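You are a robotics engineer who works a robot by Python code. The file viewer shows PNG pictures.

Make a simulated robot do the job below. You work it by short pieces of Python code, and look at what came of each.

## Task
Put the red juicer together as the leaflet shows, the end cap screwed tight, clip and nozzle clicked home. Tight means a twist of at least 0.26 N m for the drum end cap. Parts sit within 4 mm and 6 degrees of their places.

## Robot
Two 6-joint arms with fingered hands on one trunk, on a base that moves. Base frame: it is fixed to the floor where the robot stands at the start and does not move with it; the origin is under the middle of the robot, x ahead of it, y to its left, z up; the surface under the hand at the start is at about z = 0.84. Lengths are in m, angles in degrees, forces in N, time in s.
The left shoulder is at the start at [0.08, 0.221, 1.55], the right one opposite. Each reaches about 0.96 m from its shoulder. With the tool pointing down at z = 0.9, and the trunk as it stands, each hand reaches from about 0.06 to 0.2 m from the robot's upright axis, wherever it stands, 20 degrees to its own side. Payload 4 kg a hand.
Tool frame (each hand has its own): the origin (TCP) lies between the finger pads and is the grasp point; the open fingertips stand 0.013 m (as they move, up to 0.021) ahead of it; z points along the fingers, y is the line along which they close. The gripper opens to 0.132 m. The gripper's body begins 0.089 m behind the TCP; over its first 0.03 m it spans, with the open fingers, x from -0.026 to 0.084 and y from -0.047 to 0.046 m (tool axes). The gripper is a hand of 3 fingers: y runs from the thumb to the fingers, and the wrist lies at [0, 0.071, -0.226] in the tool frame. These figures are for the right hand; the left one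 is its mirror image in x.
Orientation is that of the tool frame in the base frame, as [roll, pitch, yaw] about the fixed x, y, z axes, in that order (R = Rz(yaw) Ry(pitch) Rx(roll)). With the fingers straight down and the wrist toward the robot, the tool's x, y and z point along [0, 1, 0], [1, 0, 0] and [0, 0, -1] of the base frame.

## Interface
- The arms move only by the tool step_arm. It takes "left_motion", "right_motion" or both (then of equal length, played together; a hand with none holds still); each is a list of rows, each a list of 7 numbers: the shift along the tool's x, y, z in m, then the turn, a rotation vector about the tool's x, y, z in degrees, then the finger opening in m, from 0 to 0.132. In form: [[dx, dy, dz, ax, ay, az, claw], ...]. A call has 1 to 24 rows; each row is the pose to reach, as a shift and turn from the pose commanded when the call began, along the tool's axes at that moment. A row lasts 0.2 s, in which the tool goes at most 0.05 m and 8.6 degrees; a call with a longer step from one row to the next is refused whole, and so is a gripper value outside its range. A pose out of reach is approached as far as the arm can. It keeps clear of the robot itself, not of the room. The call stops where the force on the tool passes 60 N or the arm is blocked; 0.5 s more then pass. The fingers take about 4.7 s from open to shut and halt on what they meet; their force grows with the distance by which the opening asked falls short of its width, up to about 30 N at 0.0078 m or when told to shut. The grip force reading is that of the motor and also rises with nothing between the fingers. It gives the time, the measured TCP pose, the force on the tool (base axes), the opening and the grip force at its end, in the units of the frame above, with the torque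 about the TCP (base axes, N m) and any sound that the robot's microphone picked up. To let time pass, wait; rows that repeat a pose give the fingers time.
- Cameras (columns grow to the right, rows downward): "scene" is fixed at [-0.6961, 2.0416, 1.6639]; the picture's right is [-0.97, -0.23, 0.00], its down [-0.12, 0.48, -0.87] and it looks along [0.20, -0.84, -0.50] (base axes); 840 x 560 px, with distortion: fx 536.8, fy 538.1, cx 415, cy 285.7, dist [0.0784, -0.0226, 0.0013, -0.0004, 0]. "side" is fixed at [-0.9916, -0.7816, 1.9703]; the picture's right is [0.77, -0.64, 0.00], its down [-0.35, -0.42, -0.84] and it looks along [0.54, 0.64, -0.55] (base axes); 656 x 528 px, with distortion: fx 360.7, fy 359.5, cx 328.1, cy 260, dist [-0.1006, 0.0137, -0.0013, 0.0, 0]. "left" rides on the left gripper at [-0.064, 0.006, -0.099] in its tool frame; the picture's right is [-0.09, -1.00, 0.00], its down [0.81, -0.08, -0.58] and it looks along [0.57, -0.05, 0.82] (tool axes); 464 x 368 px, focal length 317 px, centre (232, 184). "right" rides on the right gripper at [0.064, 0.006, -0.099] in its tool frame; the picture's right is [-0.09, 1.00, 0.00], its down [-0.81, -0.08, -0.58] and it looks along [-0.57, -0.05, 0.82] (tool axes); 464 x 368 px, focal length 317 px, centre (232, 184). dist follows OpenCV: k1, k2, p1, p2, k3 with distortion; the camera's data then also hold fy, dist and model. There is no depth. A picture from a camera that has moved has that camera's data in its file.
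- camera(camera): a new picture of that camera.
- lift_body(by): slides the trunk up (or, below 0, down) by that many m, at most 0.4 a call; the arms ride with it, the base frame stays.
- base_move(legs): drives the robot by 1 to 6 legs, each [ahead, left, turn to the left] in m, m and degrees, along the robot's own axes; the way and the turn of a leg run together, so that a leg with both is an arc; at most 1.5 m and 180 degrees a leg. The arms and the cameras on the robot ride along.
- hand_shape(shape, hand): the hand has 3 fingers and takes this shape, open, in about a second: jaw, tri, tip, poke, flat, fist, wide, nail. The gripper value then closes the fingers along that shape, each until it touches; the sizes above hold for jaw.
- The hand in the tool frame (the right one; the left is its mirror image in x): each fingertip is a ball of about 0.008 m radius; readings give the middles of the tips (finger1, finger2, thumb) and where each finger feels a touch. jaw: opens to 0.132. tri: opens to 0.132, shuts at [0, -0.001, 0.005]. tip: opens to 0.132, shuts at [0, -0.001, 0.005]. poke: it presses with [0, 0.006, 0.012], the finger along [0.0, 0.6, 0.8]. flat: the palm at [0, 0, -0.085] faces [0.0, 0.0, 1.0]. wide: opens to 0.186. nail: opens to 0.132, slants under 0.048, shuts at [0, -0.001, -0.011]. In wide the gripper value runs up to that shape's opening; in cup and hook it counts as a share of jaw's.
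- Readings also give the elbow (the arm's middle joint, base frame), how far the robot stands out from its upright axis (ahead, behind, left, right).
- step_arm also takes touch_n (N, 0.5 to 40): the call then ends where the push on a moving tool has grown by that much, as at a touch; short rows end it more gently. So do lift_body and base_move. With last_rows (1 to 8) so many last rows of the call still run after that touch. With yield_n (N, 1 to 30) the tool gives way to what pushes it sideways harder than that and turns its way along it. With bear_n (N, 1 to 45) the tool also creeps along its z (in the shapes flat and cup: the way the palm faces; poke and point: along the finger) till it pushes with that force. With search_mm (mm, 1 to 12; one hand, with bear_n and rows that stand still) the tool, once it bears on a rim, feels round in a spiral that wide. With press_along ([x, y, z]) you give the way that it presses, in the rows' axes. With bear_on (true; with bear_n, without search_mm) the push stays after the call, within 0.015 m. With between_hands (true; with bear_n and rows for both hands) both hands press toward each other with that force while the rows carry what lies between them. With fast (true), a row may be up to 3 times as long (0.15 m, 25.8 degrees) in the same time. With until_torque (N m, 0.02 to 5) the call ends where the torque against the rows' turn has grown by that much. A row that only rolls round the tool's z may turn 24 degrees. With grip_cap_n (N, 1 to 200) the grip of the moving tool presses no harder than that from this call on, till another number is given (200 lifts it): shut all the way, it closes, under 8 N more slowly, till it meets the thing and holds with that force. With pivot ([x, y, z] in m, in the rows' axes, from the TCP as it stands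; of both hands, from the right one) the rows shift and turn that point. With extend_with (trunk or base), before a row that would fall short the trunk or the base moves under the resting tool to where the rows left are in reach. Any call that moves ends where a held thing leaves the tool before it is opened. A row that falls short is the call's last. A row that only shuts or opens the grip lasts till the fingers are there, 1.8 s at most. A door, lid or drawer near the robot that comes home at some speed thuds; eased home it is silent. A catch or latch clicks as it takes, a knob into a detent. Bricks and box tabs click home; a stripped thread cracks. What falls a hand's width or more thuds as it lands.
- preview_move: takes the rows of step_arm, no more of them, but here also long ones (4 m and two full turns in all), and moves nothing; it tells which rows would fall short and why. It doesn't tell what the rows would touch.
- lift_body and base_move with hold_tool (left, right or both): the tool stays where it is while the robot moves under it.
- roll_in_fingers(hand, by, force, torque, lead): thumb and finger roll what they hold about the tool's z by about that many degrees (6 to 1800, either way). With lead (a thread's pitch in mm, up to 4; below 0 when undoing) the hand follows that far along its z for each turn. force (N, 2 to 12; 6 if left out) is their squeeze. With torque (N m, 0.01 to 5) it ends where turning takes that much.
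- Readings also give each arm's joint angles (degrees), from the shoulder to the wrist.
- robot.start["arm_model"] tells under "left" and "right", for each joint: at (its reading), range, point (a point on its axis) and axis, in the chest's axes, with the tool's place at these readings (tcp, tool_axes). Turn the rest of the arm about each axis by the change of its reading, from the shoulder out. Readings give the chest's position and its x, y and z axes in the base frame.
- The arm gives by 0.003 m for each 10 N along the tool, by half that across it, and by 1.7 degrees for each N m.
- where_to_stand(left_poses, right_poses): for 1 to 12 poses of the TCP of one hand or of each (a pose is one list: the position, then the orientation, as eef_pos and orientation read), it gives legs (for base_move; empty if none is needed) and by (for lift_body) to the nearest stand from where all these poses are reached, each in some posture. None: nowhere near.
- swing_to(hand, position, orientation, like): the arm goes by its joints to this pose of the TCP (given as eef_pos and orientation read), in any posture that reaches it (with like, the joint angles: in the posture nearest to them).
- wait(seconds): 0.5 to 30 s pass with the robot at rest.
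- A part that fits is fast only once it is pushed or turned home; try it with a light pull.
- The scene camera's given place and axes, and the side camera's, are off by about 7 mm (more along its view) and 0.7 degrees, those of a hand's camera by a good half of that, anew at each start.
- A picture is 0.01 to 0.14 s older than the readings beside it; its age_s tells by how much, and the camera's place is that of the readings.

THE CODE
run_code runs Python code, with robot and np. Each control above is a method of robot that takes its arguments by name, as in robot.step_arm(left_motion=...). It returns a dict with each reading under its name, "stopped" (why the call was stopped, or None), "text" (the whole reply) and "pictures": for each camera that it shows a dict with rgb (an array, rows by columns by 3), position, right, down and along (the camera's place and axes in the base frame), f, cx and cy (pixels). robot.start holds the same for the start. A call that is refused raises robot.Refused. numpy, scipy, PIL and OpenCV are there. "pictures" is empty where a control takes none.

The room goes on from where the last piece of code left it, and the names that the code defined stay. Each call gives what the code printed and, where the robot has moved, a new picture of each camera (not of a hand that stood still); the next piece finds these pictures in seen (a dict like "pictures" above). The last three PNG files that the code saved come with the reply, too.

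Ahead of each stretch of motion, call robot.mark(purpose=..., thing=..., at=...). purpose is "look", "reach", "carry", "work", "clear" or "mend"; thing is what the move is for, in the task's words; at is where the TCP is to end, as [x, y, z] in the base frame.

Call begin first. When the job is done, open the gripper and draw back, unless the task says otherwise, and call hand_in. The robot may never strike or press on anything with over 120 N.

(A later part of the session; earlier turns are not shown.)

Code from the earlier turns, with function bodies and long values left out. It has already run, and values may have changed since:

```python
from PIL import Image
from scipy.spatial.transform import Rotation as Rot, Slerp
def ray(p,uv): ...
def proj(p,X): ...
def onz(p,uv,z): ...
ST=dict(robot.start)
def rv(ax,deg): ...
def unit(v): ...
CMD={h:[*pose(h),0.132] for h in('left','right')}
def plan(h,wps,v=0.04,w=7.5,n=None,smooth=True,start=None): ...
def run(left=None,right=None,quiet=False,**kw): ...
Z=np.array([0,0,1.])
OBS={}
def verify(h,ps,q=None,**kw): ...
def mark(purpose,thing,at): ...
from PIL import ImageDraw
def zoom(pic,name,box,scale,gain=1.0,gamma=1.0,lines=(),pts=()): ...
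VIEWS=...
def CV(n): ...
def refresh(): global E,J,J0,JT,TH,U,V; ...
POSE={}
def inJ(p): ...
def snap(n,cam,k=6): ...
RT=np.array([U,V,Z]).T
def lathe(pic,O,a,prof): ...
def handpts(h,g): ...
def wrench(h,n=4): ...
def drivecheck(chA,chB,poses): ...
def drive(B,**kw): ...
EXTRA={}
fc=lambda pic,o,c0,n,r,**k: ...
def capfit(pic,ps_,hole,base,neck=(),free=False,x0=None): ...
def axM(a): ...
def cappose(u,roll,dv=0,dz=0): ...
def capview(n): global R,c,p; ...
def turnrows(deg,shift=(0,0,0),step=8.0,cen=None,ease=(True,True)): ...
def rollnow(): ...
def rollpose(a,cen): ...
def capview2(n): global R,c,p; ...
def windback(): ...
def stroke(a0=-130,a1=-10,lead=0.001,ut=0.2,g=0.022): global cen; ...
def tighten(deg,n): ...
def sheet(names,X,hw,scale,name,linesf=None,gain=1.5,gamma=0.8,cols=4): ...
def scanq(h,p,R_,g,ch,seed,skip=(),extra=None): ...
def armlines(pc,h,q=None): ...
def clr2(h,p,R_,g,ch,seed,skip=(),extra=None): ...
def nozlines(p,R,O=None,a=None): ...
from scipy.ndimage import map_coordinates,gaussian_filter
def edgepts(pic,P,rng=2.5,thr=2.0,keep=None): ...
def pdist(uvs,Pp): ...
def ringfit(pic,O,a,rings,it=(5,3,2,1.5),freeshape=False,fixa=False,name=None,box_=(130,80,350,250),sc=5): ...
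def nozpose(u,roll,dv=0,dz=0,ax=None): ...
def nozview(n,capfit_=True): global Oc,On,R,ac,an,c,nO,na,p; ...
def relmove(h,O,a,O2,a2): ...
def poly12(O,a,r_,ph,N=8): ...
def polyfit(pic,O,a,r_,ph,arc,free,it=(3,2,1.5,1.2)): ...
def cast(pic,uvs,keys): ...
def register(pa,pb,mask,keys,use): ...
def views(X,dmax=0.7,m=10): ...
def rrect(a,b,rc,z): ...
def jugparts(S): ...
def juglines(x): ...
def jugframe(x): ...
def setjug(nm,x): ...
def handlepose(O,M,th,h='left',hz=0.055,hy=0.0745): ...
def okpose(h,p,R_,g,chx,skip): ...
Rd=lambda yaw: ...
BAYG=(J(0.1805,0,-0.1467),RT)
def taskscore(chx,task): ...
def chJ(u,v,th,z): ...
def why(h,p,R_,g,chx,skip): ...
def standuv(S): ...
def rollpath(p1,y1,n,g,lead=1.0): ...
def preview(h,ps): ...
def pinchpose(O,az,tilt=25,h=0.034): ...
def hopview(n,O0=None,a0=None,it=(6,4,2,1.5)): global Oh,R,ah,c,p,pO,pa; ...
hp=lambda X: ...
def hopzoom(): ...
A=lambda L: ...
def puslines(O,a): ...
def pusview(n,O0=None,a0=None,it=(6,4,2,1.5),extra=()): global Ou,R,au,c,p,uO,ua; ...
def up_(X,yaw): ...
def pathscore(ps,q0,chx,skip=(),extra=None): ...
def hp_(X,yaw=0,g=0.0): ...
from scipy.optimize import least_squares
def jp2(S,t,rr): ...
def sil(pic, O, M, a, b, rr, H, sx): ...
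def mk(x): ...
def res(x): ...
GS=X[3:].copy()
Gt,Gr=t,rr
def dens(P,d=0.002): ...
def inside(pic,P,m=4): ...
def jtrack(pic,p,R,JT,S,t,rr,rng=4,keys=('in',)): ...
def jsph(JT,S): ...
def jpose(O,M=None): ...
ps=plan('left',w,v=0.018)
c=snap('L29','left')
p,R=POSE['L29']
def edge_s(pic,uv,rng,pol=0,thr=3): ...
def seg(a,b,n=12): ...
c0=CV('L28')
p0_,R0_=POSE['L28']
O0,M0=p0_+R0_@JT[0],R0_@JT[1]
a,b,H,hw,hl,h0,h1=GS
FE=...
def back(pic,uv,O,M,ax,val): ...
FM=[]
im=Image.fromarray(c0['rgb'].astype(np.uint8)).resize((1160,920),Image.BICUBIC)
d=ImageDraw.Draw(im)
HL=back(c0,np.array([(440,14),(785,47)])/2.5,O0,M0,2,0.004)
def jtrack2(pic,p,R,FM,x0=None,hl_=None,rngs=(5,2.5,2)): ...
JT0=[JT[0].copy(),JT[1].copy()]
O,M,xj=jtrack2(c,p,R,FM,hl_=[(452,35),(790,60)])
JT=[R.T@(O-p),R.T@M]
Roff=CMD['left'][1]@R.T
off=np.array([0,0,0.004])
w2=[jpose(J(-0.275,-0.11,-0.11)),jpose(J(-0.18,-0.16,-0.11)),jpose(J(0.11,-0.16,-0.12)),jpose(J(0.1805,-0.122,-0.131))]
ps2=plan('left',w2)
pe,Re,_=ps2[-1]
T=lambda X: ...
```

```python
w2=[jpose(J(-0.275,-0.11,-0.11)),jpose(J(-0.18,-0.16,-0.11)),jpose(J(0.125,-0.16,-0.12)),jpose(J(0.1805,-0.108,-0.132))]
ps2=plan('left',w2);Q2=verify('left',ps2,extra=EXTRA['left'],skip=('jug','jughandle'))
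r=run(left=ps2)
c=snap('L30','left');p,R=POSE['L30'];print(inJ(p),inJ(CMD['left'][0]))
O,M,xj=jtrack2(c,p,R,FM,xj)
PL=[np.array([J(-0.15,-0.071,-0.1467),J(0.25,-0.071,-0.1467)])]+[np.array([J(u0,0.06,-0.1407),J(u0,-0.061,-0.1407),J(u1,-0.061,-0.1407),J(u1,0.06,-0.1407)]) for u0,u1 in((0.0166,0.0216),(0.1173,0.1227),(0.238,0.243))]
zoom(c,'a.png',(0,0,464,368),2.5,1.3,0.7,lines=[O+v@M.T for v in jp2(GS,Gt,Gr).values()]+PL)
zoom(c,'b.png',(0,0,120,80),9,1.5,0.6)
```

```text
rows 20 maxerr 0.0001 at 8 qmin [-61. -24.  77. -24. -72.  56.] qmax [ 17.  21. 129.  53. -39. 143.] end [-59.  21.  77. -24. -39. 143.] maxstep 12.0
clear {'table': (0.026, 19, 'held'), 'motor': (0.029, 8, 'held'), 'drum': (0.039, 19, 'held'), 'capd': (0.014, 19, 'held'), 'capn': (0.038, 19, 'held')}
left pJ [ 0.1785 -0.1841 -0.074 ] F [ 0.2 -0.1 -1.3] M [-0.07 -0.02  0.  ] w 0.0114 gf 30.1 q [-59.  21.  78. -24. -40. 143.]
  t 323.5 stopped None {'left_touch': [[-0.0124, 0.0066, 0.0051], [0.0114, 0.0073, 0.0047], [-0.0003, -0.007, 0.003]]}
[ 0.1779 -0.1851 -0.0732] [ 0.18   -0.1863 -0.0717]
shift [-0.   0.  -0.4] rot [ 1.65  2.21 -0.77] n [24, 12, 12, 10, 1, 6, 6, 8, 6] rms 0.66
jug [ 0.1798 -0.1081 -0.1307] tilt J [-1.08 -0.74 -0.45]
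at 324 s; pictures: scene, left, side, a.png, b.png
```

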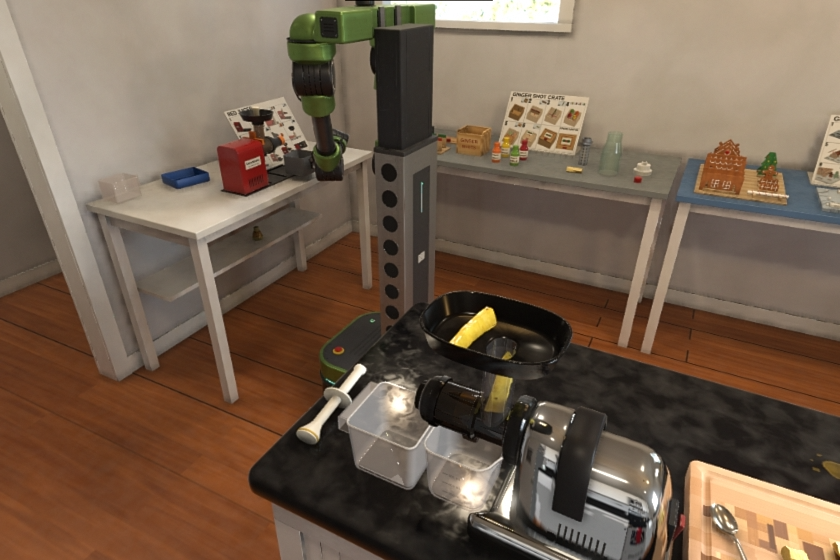

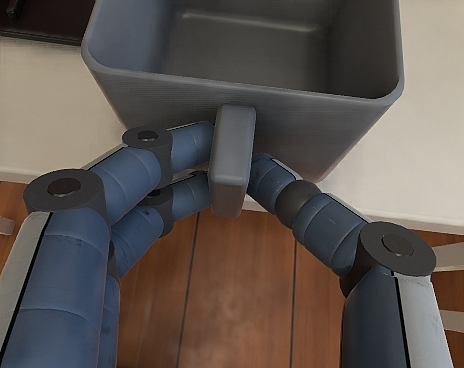

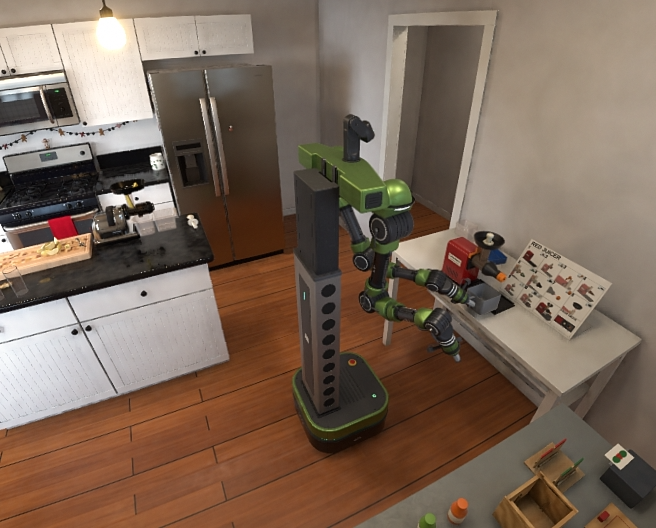

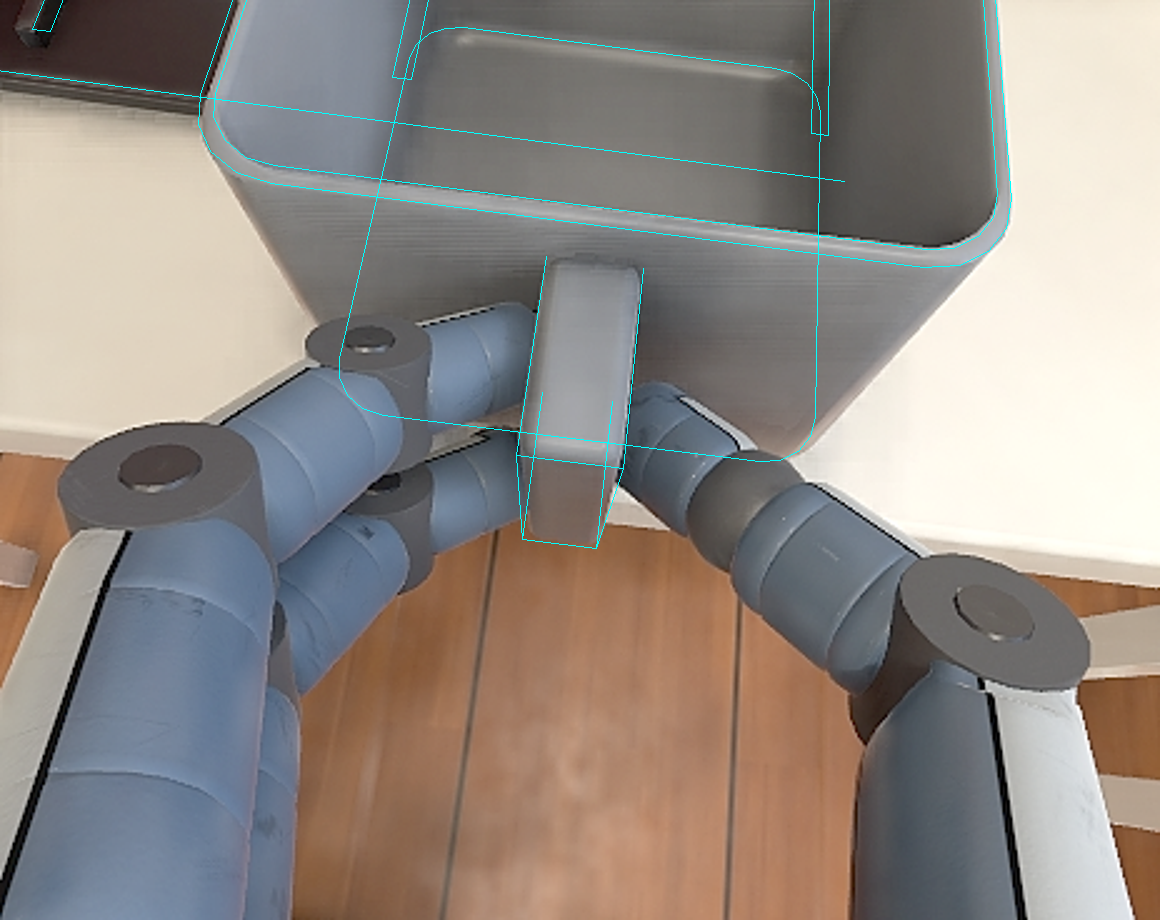

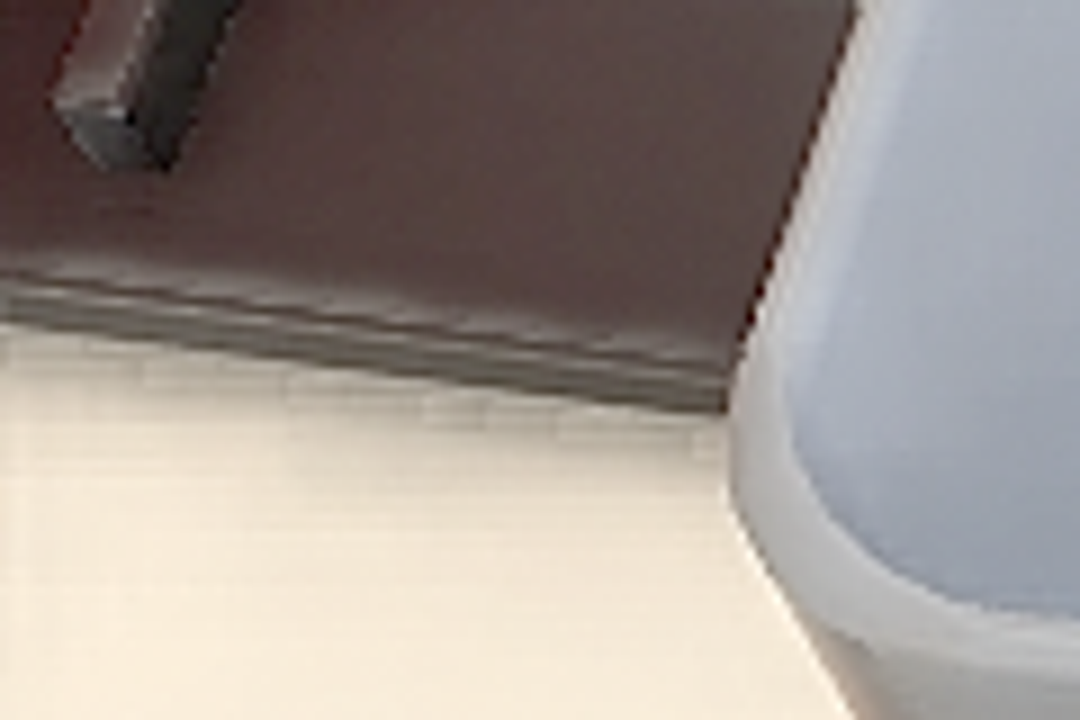

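```python
for nm,uv,z in(('rib br',np.array((172,168))/9,-0.1467),('rib tr',np.array((125,108))/9,-0.1407),('rib tl',np.array((55,100))/9,-0.1407),('rib far br',np.array((243,0))/9,-0.1467),('front b',np.array((0,322))/9,-0.151),('front b',np.array((725,412))/9,-0.151),('table',np.array((0,452))/2.5,-0.155),('table',np.array((1160,590))/2.5,-0.155)):
    print(nm,inJ(onz(c,uv,J(0,0,z)[2])))
for k in('drum','capd','capn','clip','bracket','chute'): print(k,OBS[k])
```

```text
rib br [ 0.0174 -0.0609 -0.1467]
rib tr [ 0.0173 -0.0611 -0.1407]
rib tl [ 0.012  -0.0612 -0.1407]
rib far br [ 0.0178 -0.0434 -0.1467]
front b [ 0.0056 -0.0742 -0.151 ]
front b [ 0.0627 -0.0737 -0.151 ]
table [ 0.0371 -0.1789 -0.155 ]
table [ 0.3376 -0.1793 -0.155 ]
drum ('b', array([ 0.5251, -0.1432,  0.9939]), array([0.05 , 0.031, 0.031]), array([[-0.2467,  0.9691,  0.    ],
       [-0.9691, -0.2467,  0.    ],
       [ 0.    ,  0.    ,  1.    ]]))
capd ('b', array([ 0.5103, -0.2014,  0.9939]), array([0.024, 0.04 , 0.04 ]), array([[-0.2467,  0.9691,  0.    ],
       [-0.9691, -0.2467,  0.    ],
       [ 0.    ,  0.    ,  1.    ]]))
capn ('b', array([ 0.498 , -0.2498,  0.9919]), array([0.033, 0.022, 0.022]), array([[-0.2467,  0.9691,  0.    ],
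       [-0.9691, -0.2467,  0.    ],
       [ 0.    ,  0.    ,  1.    ]]))
clip ('b', array([ 0.5362, -0.0996,  1.0519]), array([0.006, 0.016, 0.018]), array([[-0.2467,  0.9691,  0.    ],
       [-0.9691, -0.2467,  0.    ],
       [ 0.    ,  0.    ,  1.    ]]))
bracket ('b', array([ 0.5362, -0.0996,  0.9889]), array([0.006, 0.048, 0.045]), array([[-0.2467,  0.9691,  0.    ],
       [-0.9691, -0.2467,  0.    ],
       [ 0.    ,  0.    ,  1.    ]]))
chute ('c', array([ 0.5254, -0.1423,  1.0509]), array([0.021, 0.057]), None)
at 324 s; pictures: none, as the robot has not moved
```

```python
def jrel(O,M,O2,M2=None):
    Q=(RT if M2 is None else M2)@M.T;pm=POSE[list(POSE)[-1]][0];p0,R0,g=CMD['left'];return p0+(O2+Q@(pm-O)-pm),Q@R0,g
JT=[R.T@(O-p),R.T@M];EXTRA['left']=jsph(JT,GS)
ps=plan('left',[jrel(O,M,J(0.1775,-0.085,-0.135)),jrel(O,M,J(0.177,-0.006,-0.1365))],v=0.018)
Q=verify('left',ps,extra=EXTRA['left'],skip=('jug','jughandle'))
r=run(left=ps)
c=snap('L31','left');p,R=POSE['L31'];print(inJ(p),inJ(CMD['left'][0]))
O,M,xj=jtrack2(c,p,R,FM,xj)
zoom(c,'a.png',(0,0,464,368),2.5,1.3,0.7,lines=[O+v@M.T for v in jp2(GS,Gt,Gr).values()]+PL)
zoom(c,'b.png',(280,130,400,220),9,1.5,0.6)
zoom(c,'c.png',(0,80,220,220),5,1.5,0.6)
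```

```text
rows 8 maxerr 0.0000 at 1 qmin [-59.  21.  59. -25. -39. 134.] qmax [-51.  31.  76. -18. -30. 142.] end [-51.  31.  59. -18. -30. 134.] maxstep 3.0
clear {'table': (0.019, 7, 'held'), 'drum': (0.033, 4, 'held'), 'capd': (0.007, 1, 'held'), 'capn': (0.025, 2, 'held')}
left pJ [ 0.1782 -0.0826 -0.0819] F [ 0.  -0.2 -0.3] M [-0.07 -0.06 -0.06] w 0.0113 gf 30.5 q [-51.  31.  60. -19. -29. 135.]
  t 325.7 stopped None {'left_touch': [[-0.0121, 0.0059, 0.0052], [0.0117, 0.0057, 0.0043], [0.0002, -0.0076, 0.0029]]}
[ 0.1761 -0.0835 -0.081 ] [ 0.1786 -0.0852 -0.079 ]
shift [-0.  -0.3 -0.1] rot [ 0.65  1.91 -0.6 ] n [24, 12, 12, 12, 6, 6, 6, 7, 6] rms 0.49
jug [ 0.1751 -0.0046 -0.1363] tilt J [0.66 0.73 0.87]
at 326 s; pictures: scene, left, side, a.png, b.png, c.png
```

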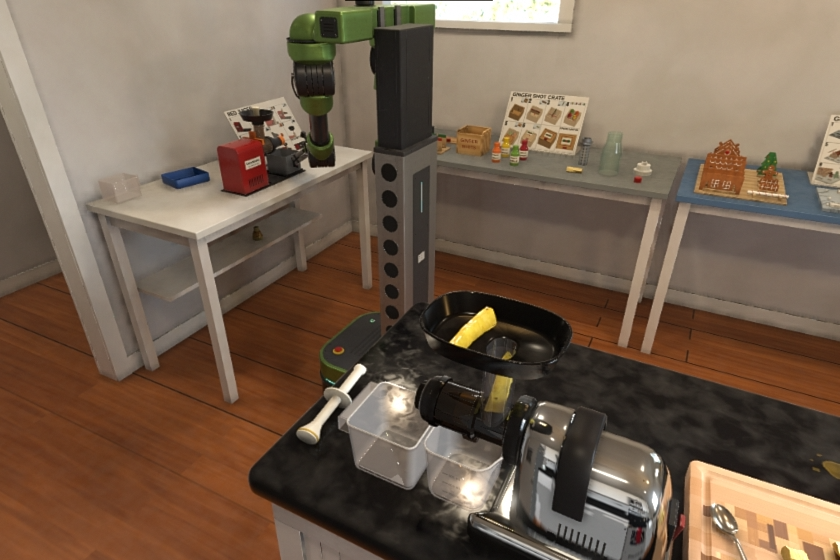

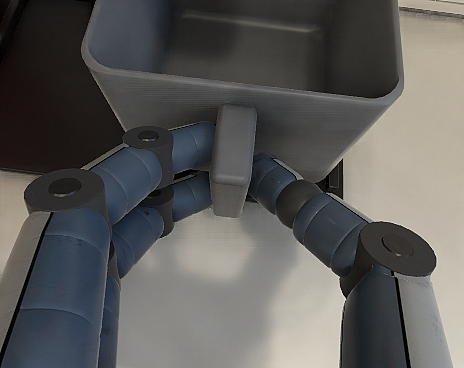

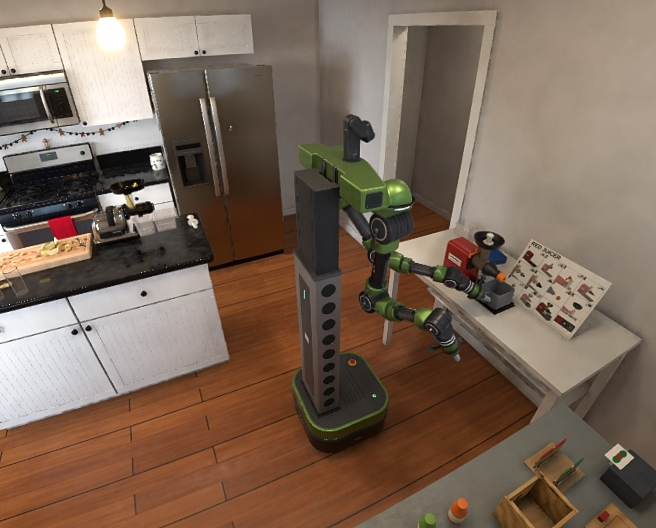

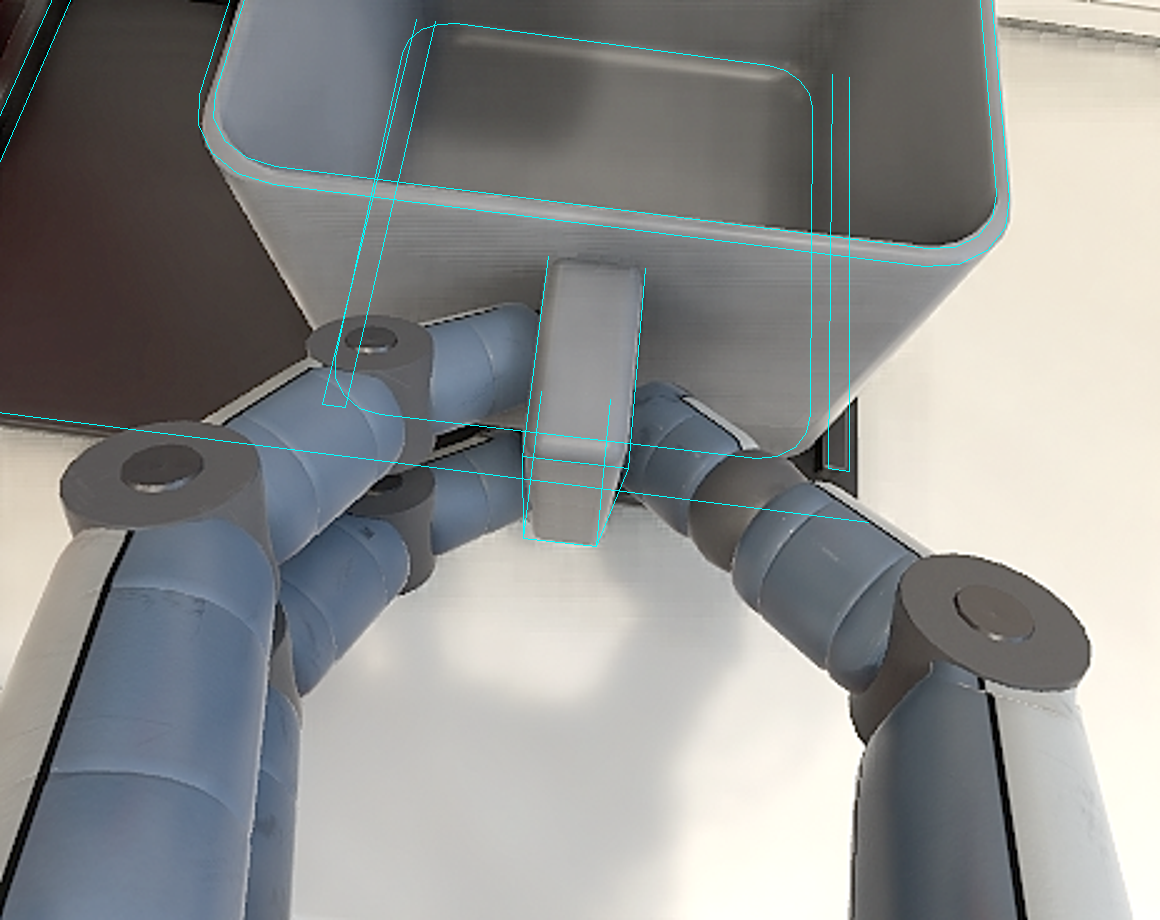

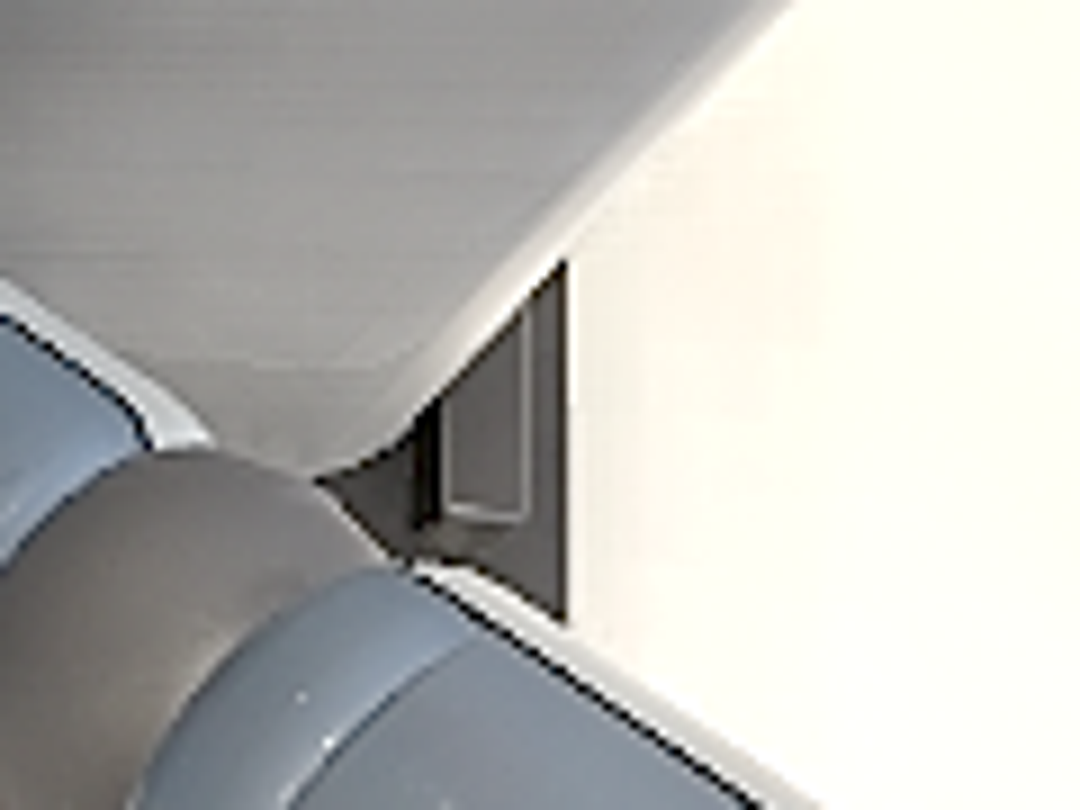

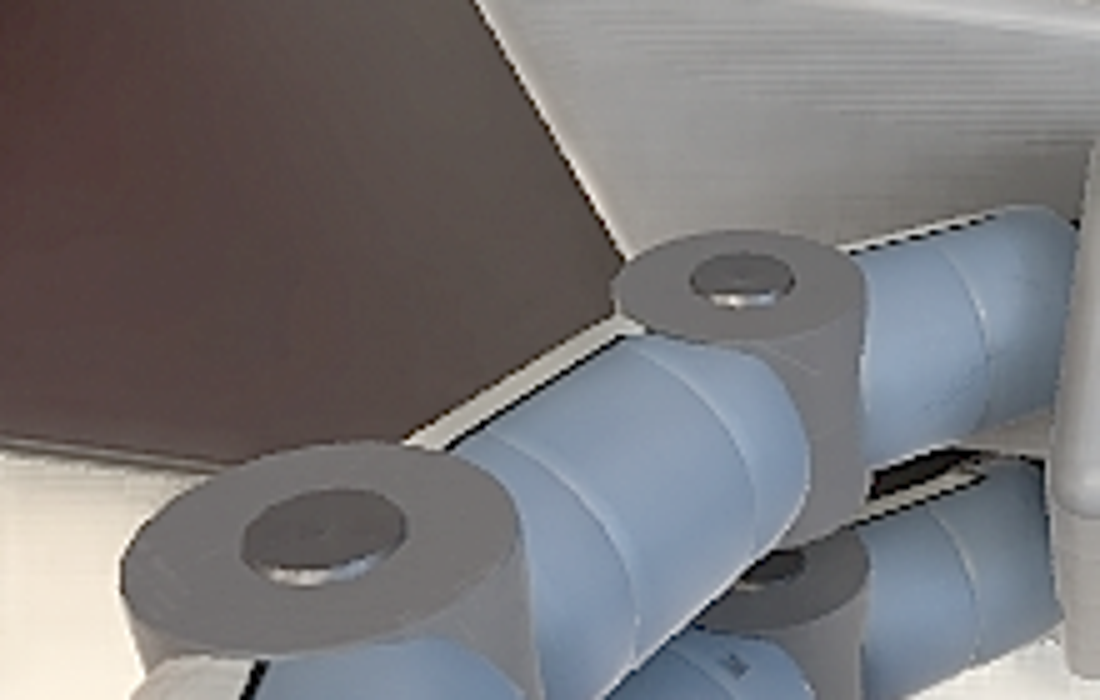

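```python
zoom(c,'b.png',(0,0,60,80),12,1.6,0.55)
B=lambda x,y:np.array((280+x/9,130+y/9))
for dz in(0,0.002):
  print('dz',dz)
  for nm,uv,z in(('R in top',B(440,510),-0.1407),('R in top',B(440,400),-0.1407),('R in bot',B(414,525),-0.1467),('R out top',B(532,520),-0.1407),('plate r',B(570,600),-0.1475),('plate r',B(570,265),-0.1475),('front b',np.array((0,80+448/5)),-0.151),('front b',np.array((40,80+472/5)),-0.151),('front b',np.array((630,505))/2.5,-0.151),('L in bot',np.array((0,168))/2.5,-0.1467),('L in bot',np.array((70,0))/2.5,-0.1467)):
    print(nm,inJ(onz(c,uv,J(0,0,z+dz)[2])))
print(back(c,[B(400,442),B(320,481),B(568,258)],O,M,2,0.001))
```

```text
dz 0
R in top [ 0.2365 -0.0606 -0.1407]
R in top [ 0.2364 -0.0528 -0.1407]
R in bot [ 0.2368 -0.0596 -0.1467]
R out top [ 0.2427 -0.0605 -0.1407]
plate r [ 0.2479 -0.0633 -0.1475]
plate r [ 0.2479 -0.0383 -0.1475]
front b [ 0.0389 -0.0725 -0.151 ]
front b [ 0.063  -0.0723 -0.151 ]
front b [ 0.1927 -0.0729 -0.151 ]
L in bot [ 0.0171 -0.0035 -0.1467]
L in bot [ 0.0161  0.0562 -0.1467]
dz 0.002
R in top [ 0.2358 -0.0614 -0.1387]
R in top [ 0.2357 -0.0536 -0.1387]
R in bot [ 0.2361 -0.0604 -0.1447]
R out top [ 0.2419 -0.0613 -0.1387]
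plate r [ 0.2471 -0.064  -0.1455]
plate r [ 0.2471 -0.0392 -0.1455]
front b [ 0.0404 -0.0731 -0.149 ]
front b [ 0.0643 -0.0729 -0.149 ]
front b [ 0.1925 -0.0735 -0.149 ]
L in bot [ 0.0189 -0.0049 -0.1447]
L in bot [ 0.0179  0.0542 -0.1447]
[[ 0.0565 -0.0541  0.001 ]
 [ 0.0512 -0.0574  0.001 ]
 [ 0.0678 -0.0396  0.001 ]]
at 326 s; pictures: b.png
```

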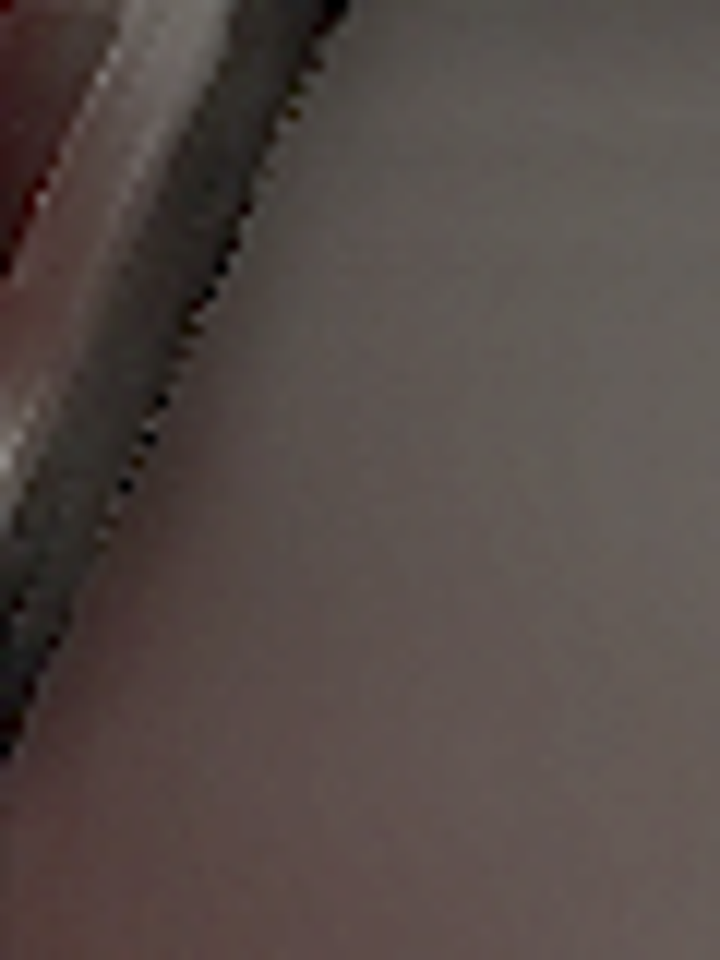

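```python
M2=RT@rv(Z,0.3)@rv(np.array([1.,0,0]),0.2)@rv(np.array([0,1.,0]),0.3)
ps=plan('left',[jrel(O,M,J(0.1777,-0.0015,-0.1375),M2),jrel(O,M,J(0.1777,-0.0015,-0.148),M2)],v=0.002,smooth=False)
r=run(left=ps,touch_n=3.5)
c=snap('L32','left');p,R=POSE['L32'];print(inJ(p),inJ(CMD['left'][0]))
O,M,xj=jtrack2(c,p,R,FM,xj)
print({k:v for k,v in ST.items() if k.startswith('left') and ('force' in k or 'moment' in k)})
zoom(c,'a.png',(0,0,464,368),2.5,1.3,0.7,lines=[O+v@M.T for v in jp2(GS,Gt,Gr).values()]+PL)
zoom(c,'b.png',(280,130,400,220),9,1.5,0.6)
```

```text
left pJ [ 0.1804 -0.081  -0.0882] F [ 0.  -0.9  1.8] M [-0.02  0.03 -0.01] w 0.0112 gf 29.5 q [-50.  31.  58. -17. -28. 134.]
  t 327.9 stopped stopped in row 8 (left hand): the force on the tool changed by as much as was asked; the commanded pose now lies on the row's line, as far along as the tool got {'left_touch': [[-0.0112, 0.0056, 0.0046], [0.0119, 0.0067, 0.0049], [0.0002, -0.007, 0.0028]]}
[ 0.1779 -0.0811 -0.0879] [ 0.1779 -0.0811 -0.0879]
shift [-0.1 -0.4 -0.3] rot [-0.16  0.92 -0.07] n [24, 12, 12, 12, 6, 6, 6, 7, 6] rms 0.5
jug [ 0.1765 -0.0019 -0.1425] tilt J [1.12 1.65 0.69]
{'left_wrist_force': [-0.9, 0.2, 1.8], 'left_moment': [0.03, 0.01, -0.01], 'left_grip_force': 29.5, 'left_mean force': [0.01, 0.17, 0.24]}
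at 328 s; pictures: scene, left, side, a.png, b.png
```

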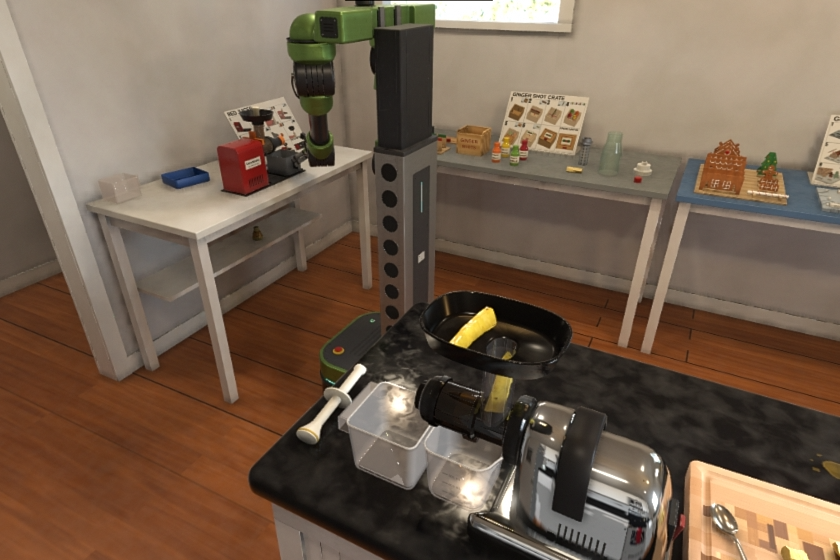

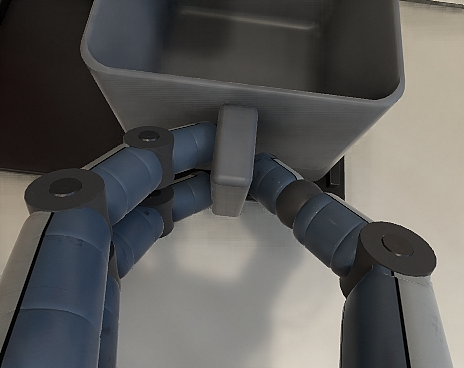

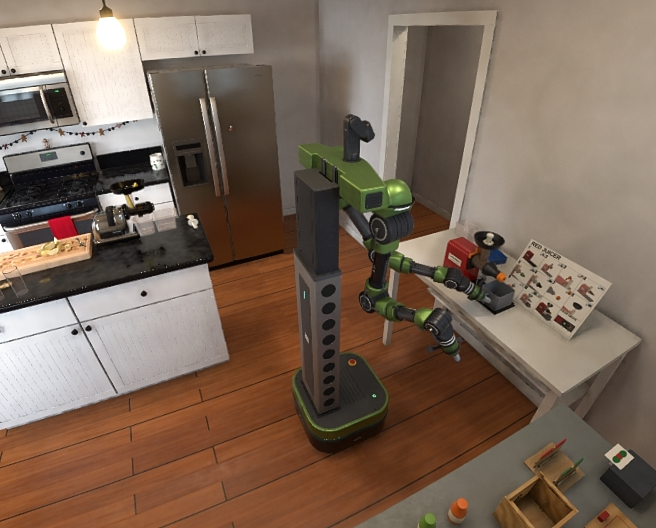

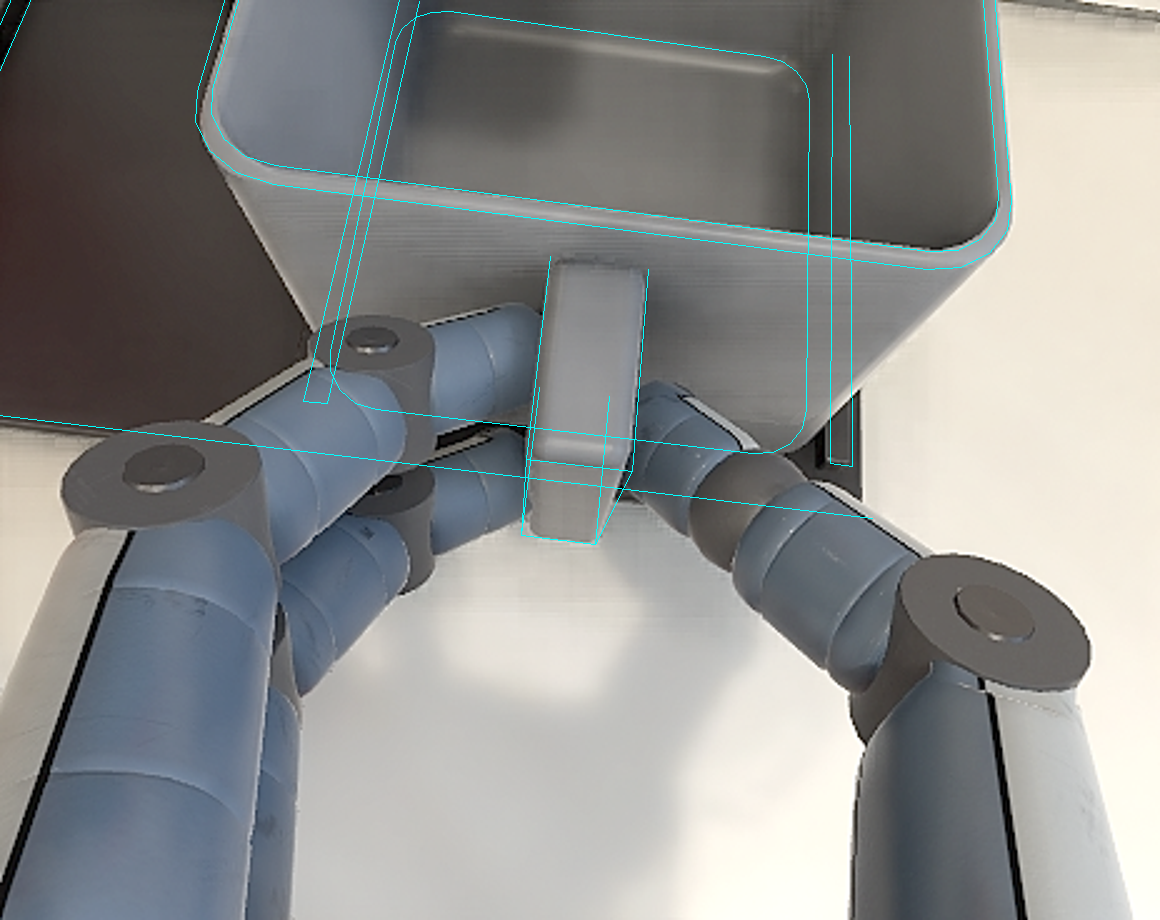

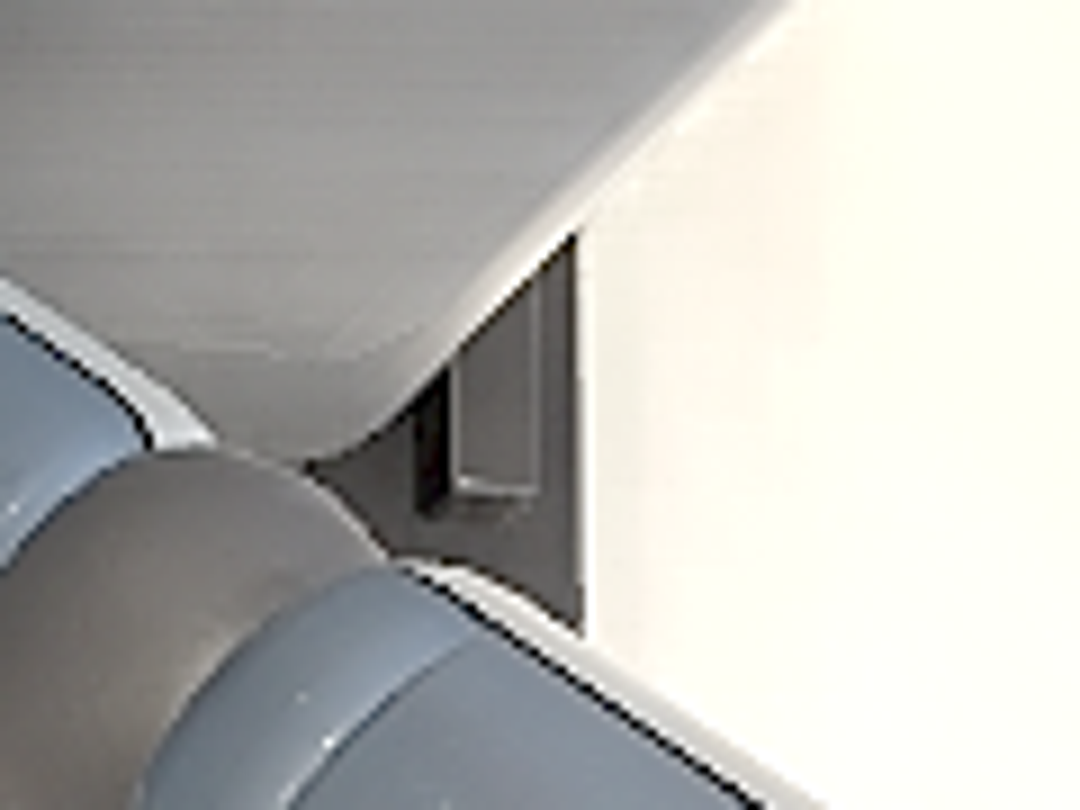

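```python
M2=rv(Z,-0.6)@M
O1=O+RT@[0.0022,0,0.0003]
ps=plan('left',[jrel(O,M,O1,M2),jrel(O,M,O1-0.0065*Z,M2)],v=0.0013,smooth=False)
r=run(left=ps,touch_n=3.5)
c=snap('L33','left');p,R=POSE['L33'];print(inJ(p),inJ(CMD['left'][0]))
O,M,xj=jtrack2(c,p,R,FM,xj)
print({k:v for k,v in ST.items() if k.startswith('left') and ('force' in k or 'moment' in k)})
zoom(c,'a.png',(0,0,464,368),2.5,1.3,0.7,lines=[O+v@M.T for v in jp2(GS,Gt,Gr).values()]+PL)
zoom(c,'b.png',(280,130,400,220),9,1.5,0.6)
```

```text
left pJ [ 0.1815 -0.0819 -0.0897] F [-1.5 -0.1  1.7] M [-0.01  0.05  0.03] w 0.0112 gf 30.3 q [-50.  31.  58. -16. -28. 132.]
  t 329.4 stopped stopped in row 5 (left hand): the force on the tool changed by as much as was asked; the commanded pose now lies on the row's line, as far along as the tool got {'left_touch': [[-0.0125, 0.0058, 0.0044], [0.0126, 0.0057, 0.0048], [0.0, -0.0072, 0.0034]]}
[ 0.1802 -0.0816 -0.0892] [ 0.1802 -0.0816 -0.0892]
shift [-0.2 -0.3 -0.3] rot [-0.92  0.8  -0.42] n [24, 12, 12, 12, 6, 6, 6, 8, 6] rms 0.48
jug [ 0.1789 -0.0024 -0.1435] tilt J [1.2  1.55 0.67]
{'left_wrist_force': [0.3, 1.5, 1.7], 'left_moment': [0.05, 0.0, 0.03], 'left_grip_force': 30.3, 'left_mean force': [0.01, 0.17, 0.24]}
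at 329 s; pictures: scene, side, a.png, b.png
```

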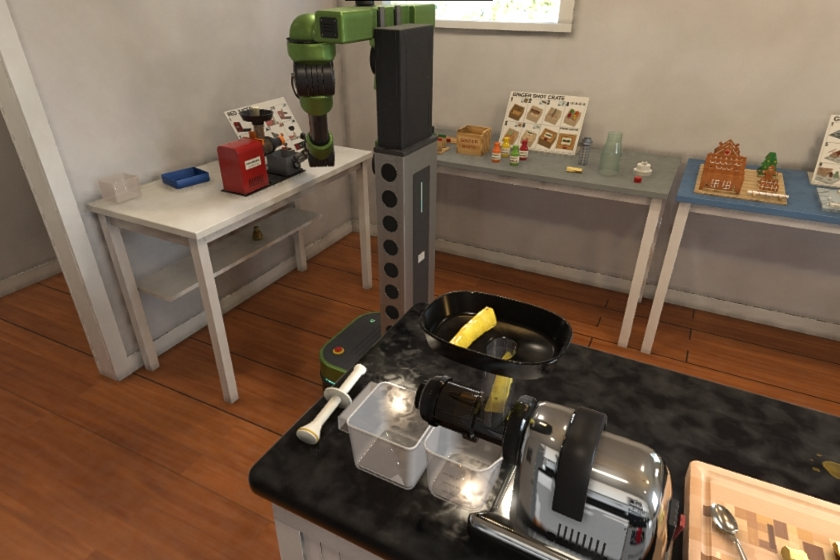

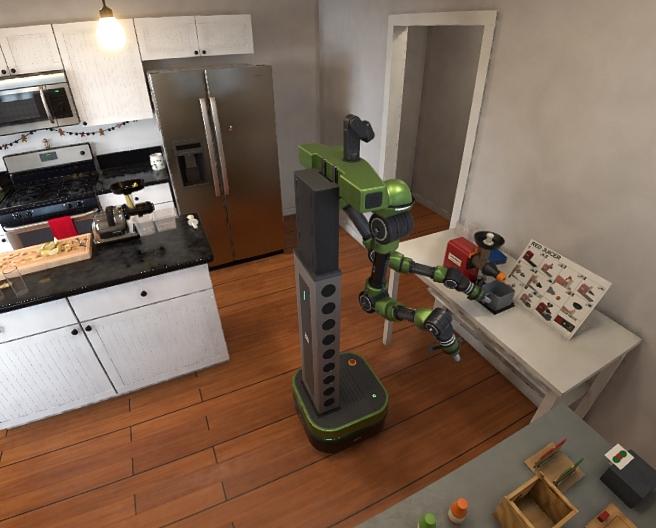

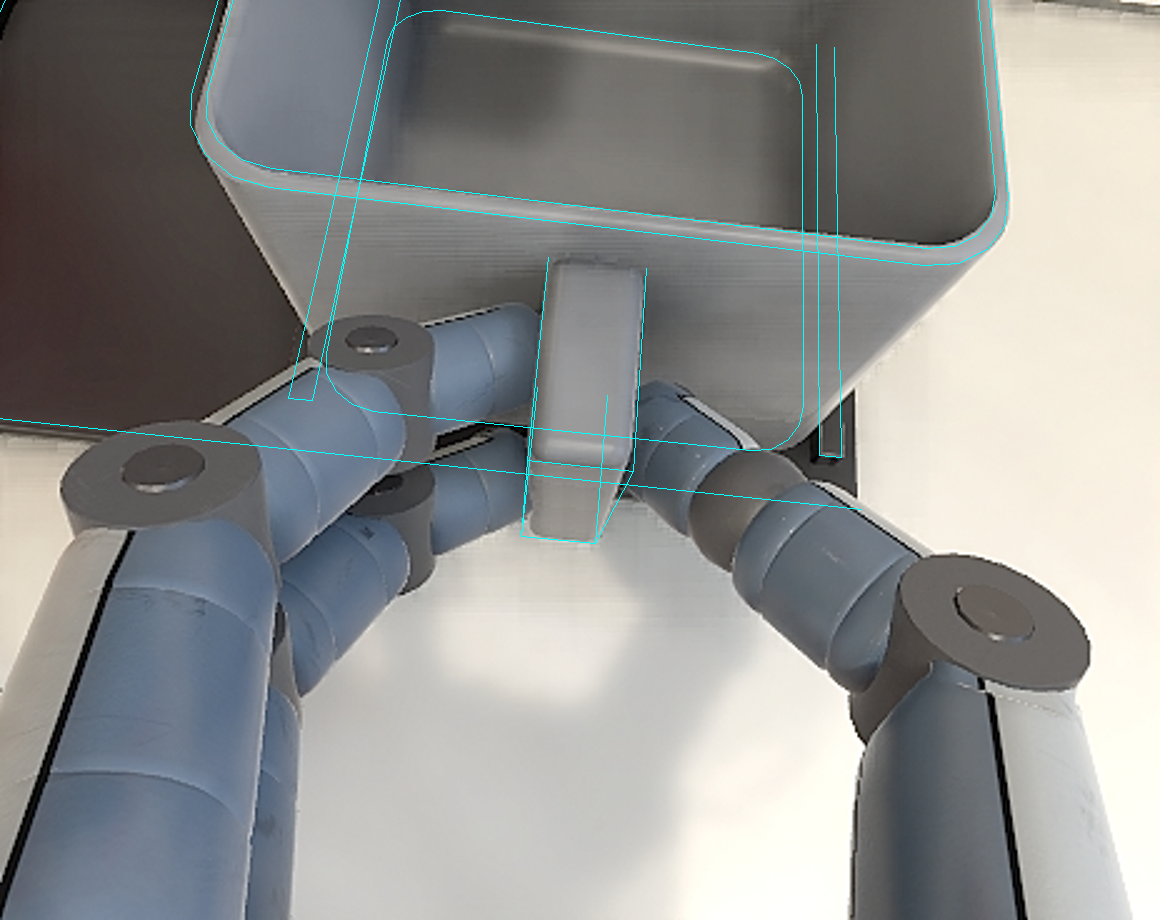

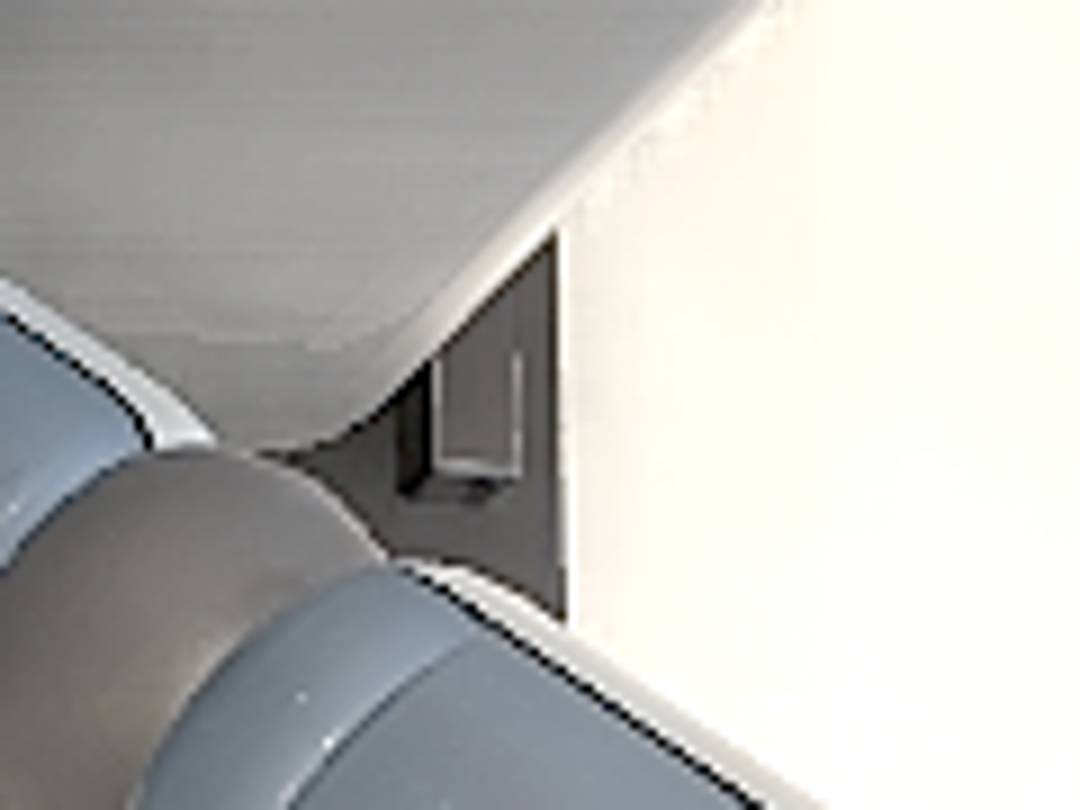

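```python
F,Mm=wrench('left',6)
B=lambda x,y:np.array((280+x/9,130+y/9))
# plate features in the jug's own frame, if the jug stands flat on the plate
for nm,uv,z in(('R in top',B(433,470),0.006),('R in top',B(431,362),0.006),('R in bot',B(397,490),0),('R in bot',B(395,402),0),('R out top',B(524,478),0.006),('plate r',B(570,615),-0.001),('plate r',B(558,235),-0.001),('front b',np.array((0,433))/2.5,-0.0045),('front b',np.array((95,442))/2.5,-0.0045),('front b',np.array((628,500))/2.5,-0.0045),('L in bot',np.array((0,42))/2.5,0),('L in bot',np.array((17,0))/2.5,0)):
    print(nm,back(c,[uv],O,M,2,z)[0],inJ(onz(c,uv,J(0,0,z-0.1467)[2])))
print([k for k in VIEWS if k[0]=='R'][:80])
```

```text
F [-3.25 -0.47  1.69] M [-0.036  0.02   0.062]
R in top [ 0.0583 -0.0595  0.006 ] [ 0.2382 -0.0611 -0.1407]
R in top [ 0.0583 -0.0522  0.006 ] [ 0.2381 -0.0537 -0.1407]
R in bot [ 0.0582 -0.059  -0.    ] [ 0.2379 -0.0605 -0.1467]
R in bot [ 0.0581 -0.0529  0.    ] [ 0.2378 -0.0543 -0.1467]
R out top [ 0.0643 -0.0594  0.006 ] [ 0.244  -0.061  -0.1407]
plate r [ 0.0701 -0.0659 -0.001 ] [ 0.2496 -0.0674 -0.1477]
plate r [ 0.0699 -0.0391 -0.001 ] [ 0.2494 -0.0404 -0.1477]
front b [-0.1252 -0.0708 -0.0045] [ 0.0508 -0.073  -0.1512]
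front b [-0.1046 -0.0706 -0.0045] [ 0.0723 -0.0728 -0.1512]
front b [ 0.0164 -0.0716 -0.0045] [ 0.1961 -0.0733 -0.1512]
L in bot [-0.1521  0.0305  0.    ] [ 0.0192  0.0336 -0.1467]
L in bot [-0.1519  0.0443  0.    ] [ 0.019   0.0483 -0.1467]
['R0', 'R1', 'R2', 'R3', 'R4', 'R5', 'R6', 'R7', 'R8', 'R9', 'R10', 'R11', 'R12', 'R13', 'R14', 'R15', 'R16', 'R17', 'R18', 'R19', 'R20', 'R21', 'R22', 'R23', 'R24', 'R25', 'R26', 'R27', 'R28', 'R29', 'R30', 'R31', 'R32', 'R33', 'R34', 'R35', 'R36', 'R37', 'R38', 'R39', 'R40', 'R41', 'R42', 'R43', 'R44', 'R45', 'R46', 'R47', 'R48', 'R49', 'R50', 'R51', 'R52', 'R53', 'R54', 'R55', 'R56', 'R57', 'R58', 'R59', 'R60', 'R61', 'R62', 'R63', 'R64', 'R65', 'R66', 'R67', 'R68', 'R69', 'R70', 'R71', 'R72', 'R73', 'R74', 'R75']
at 332 s; pictures: scene, side
```

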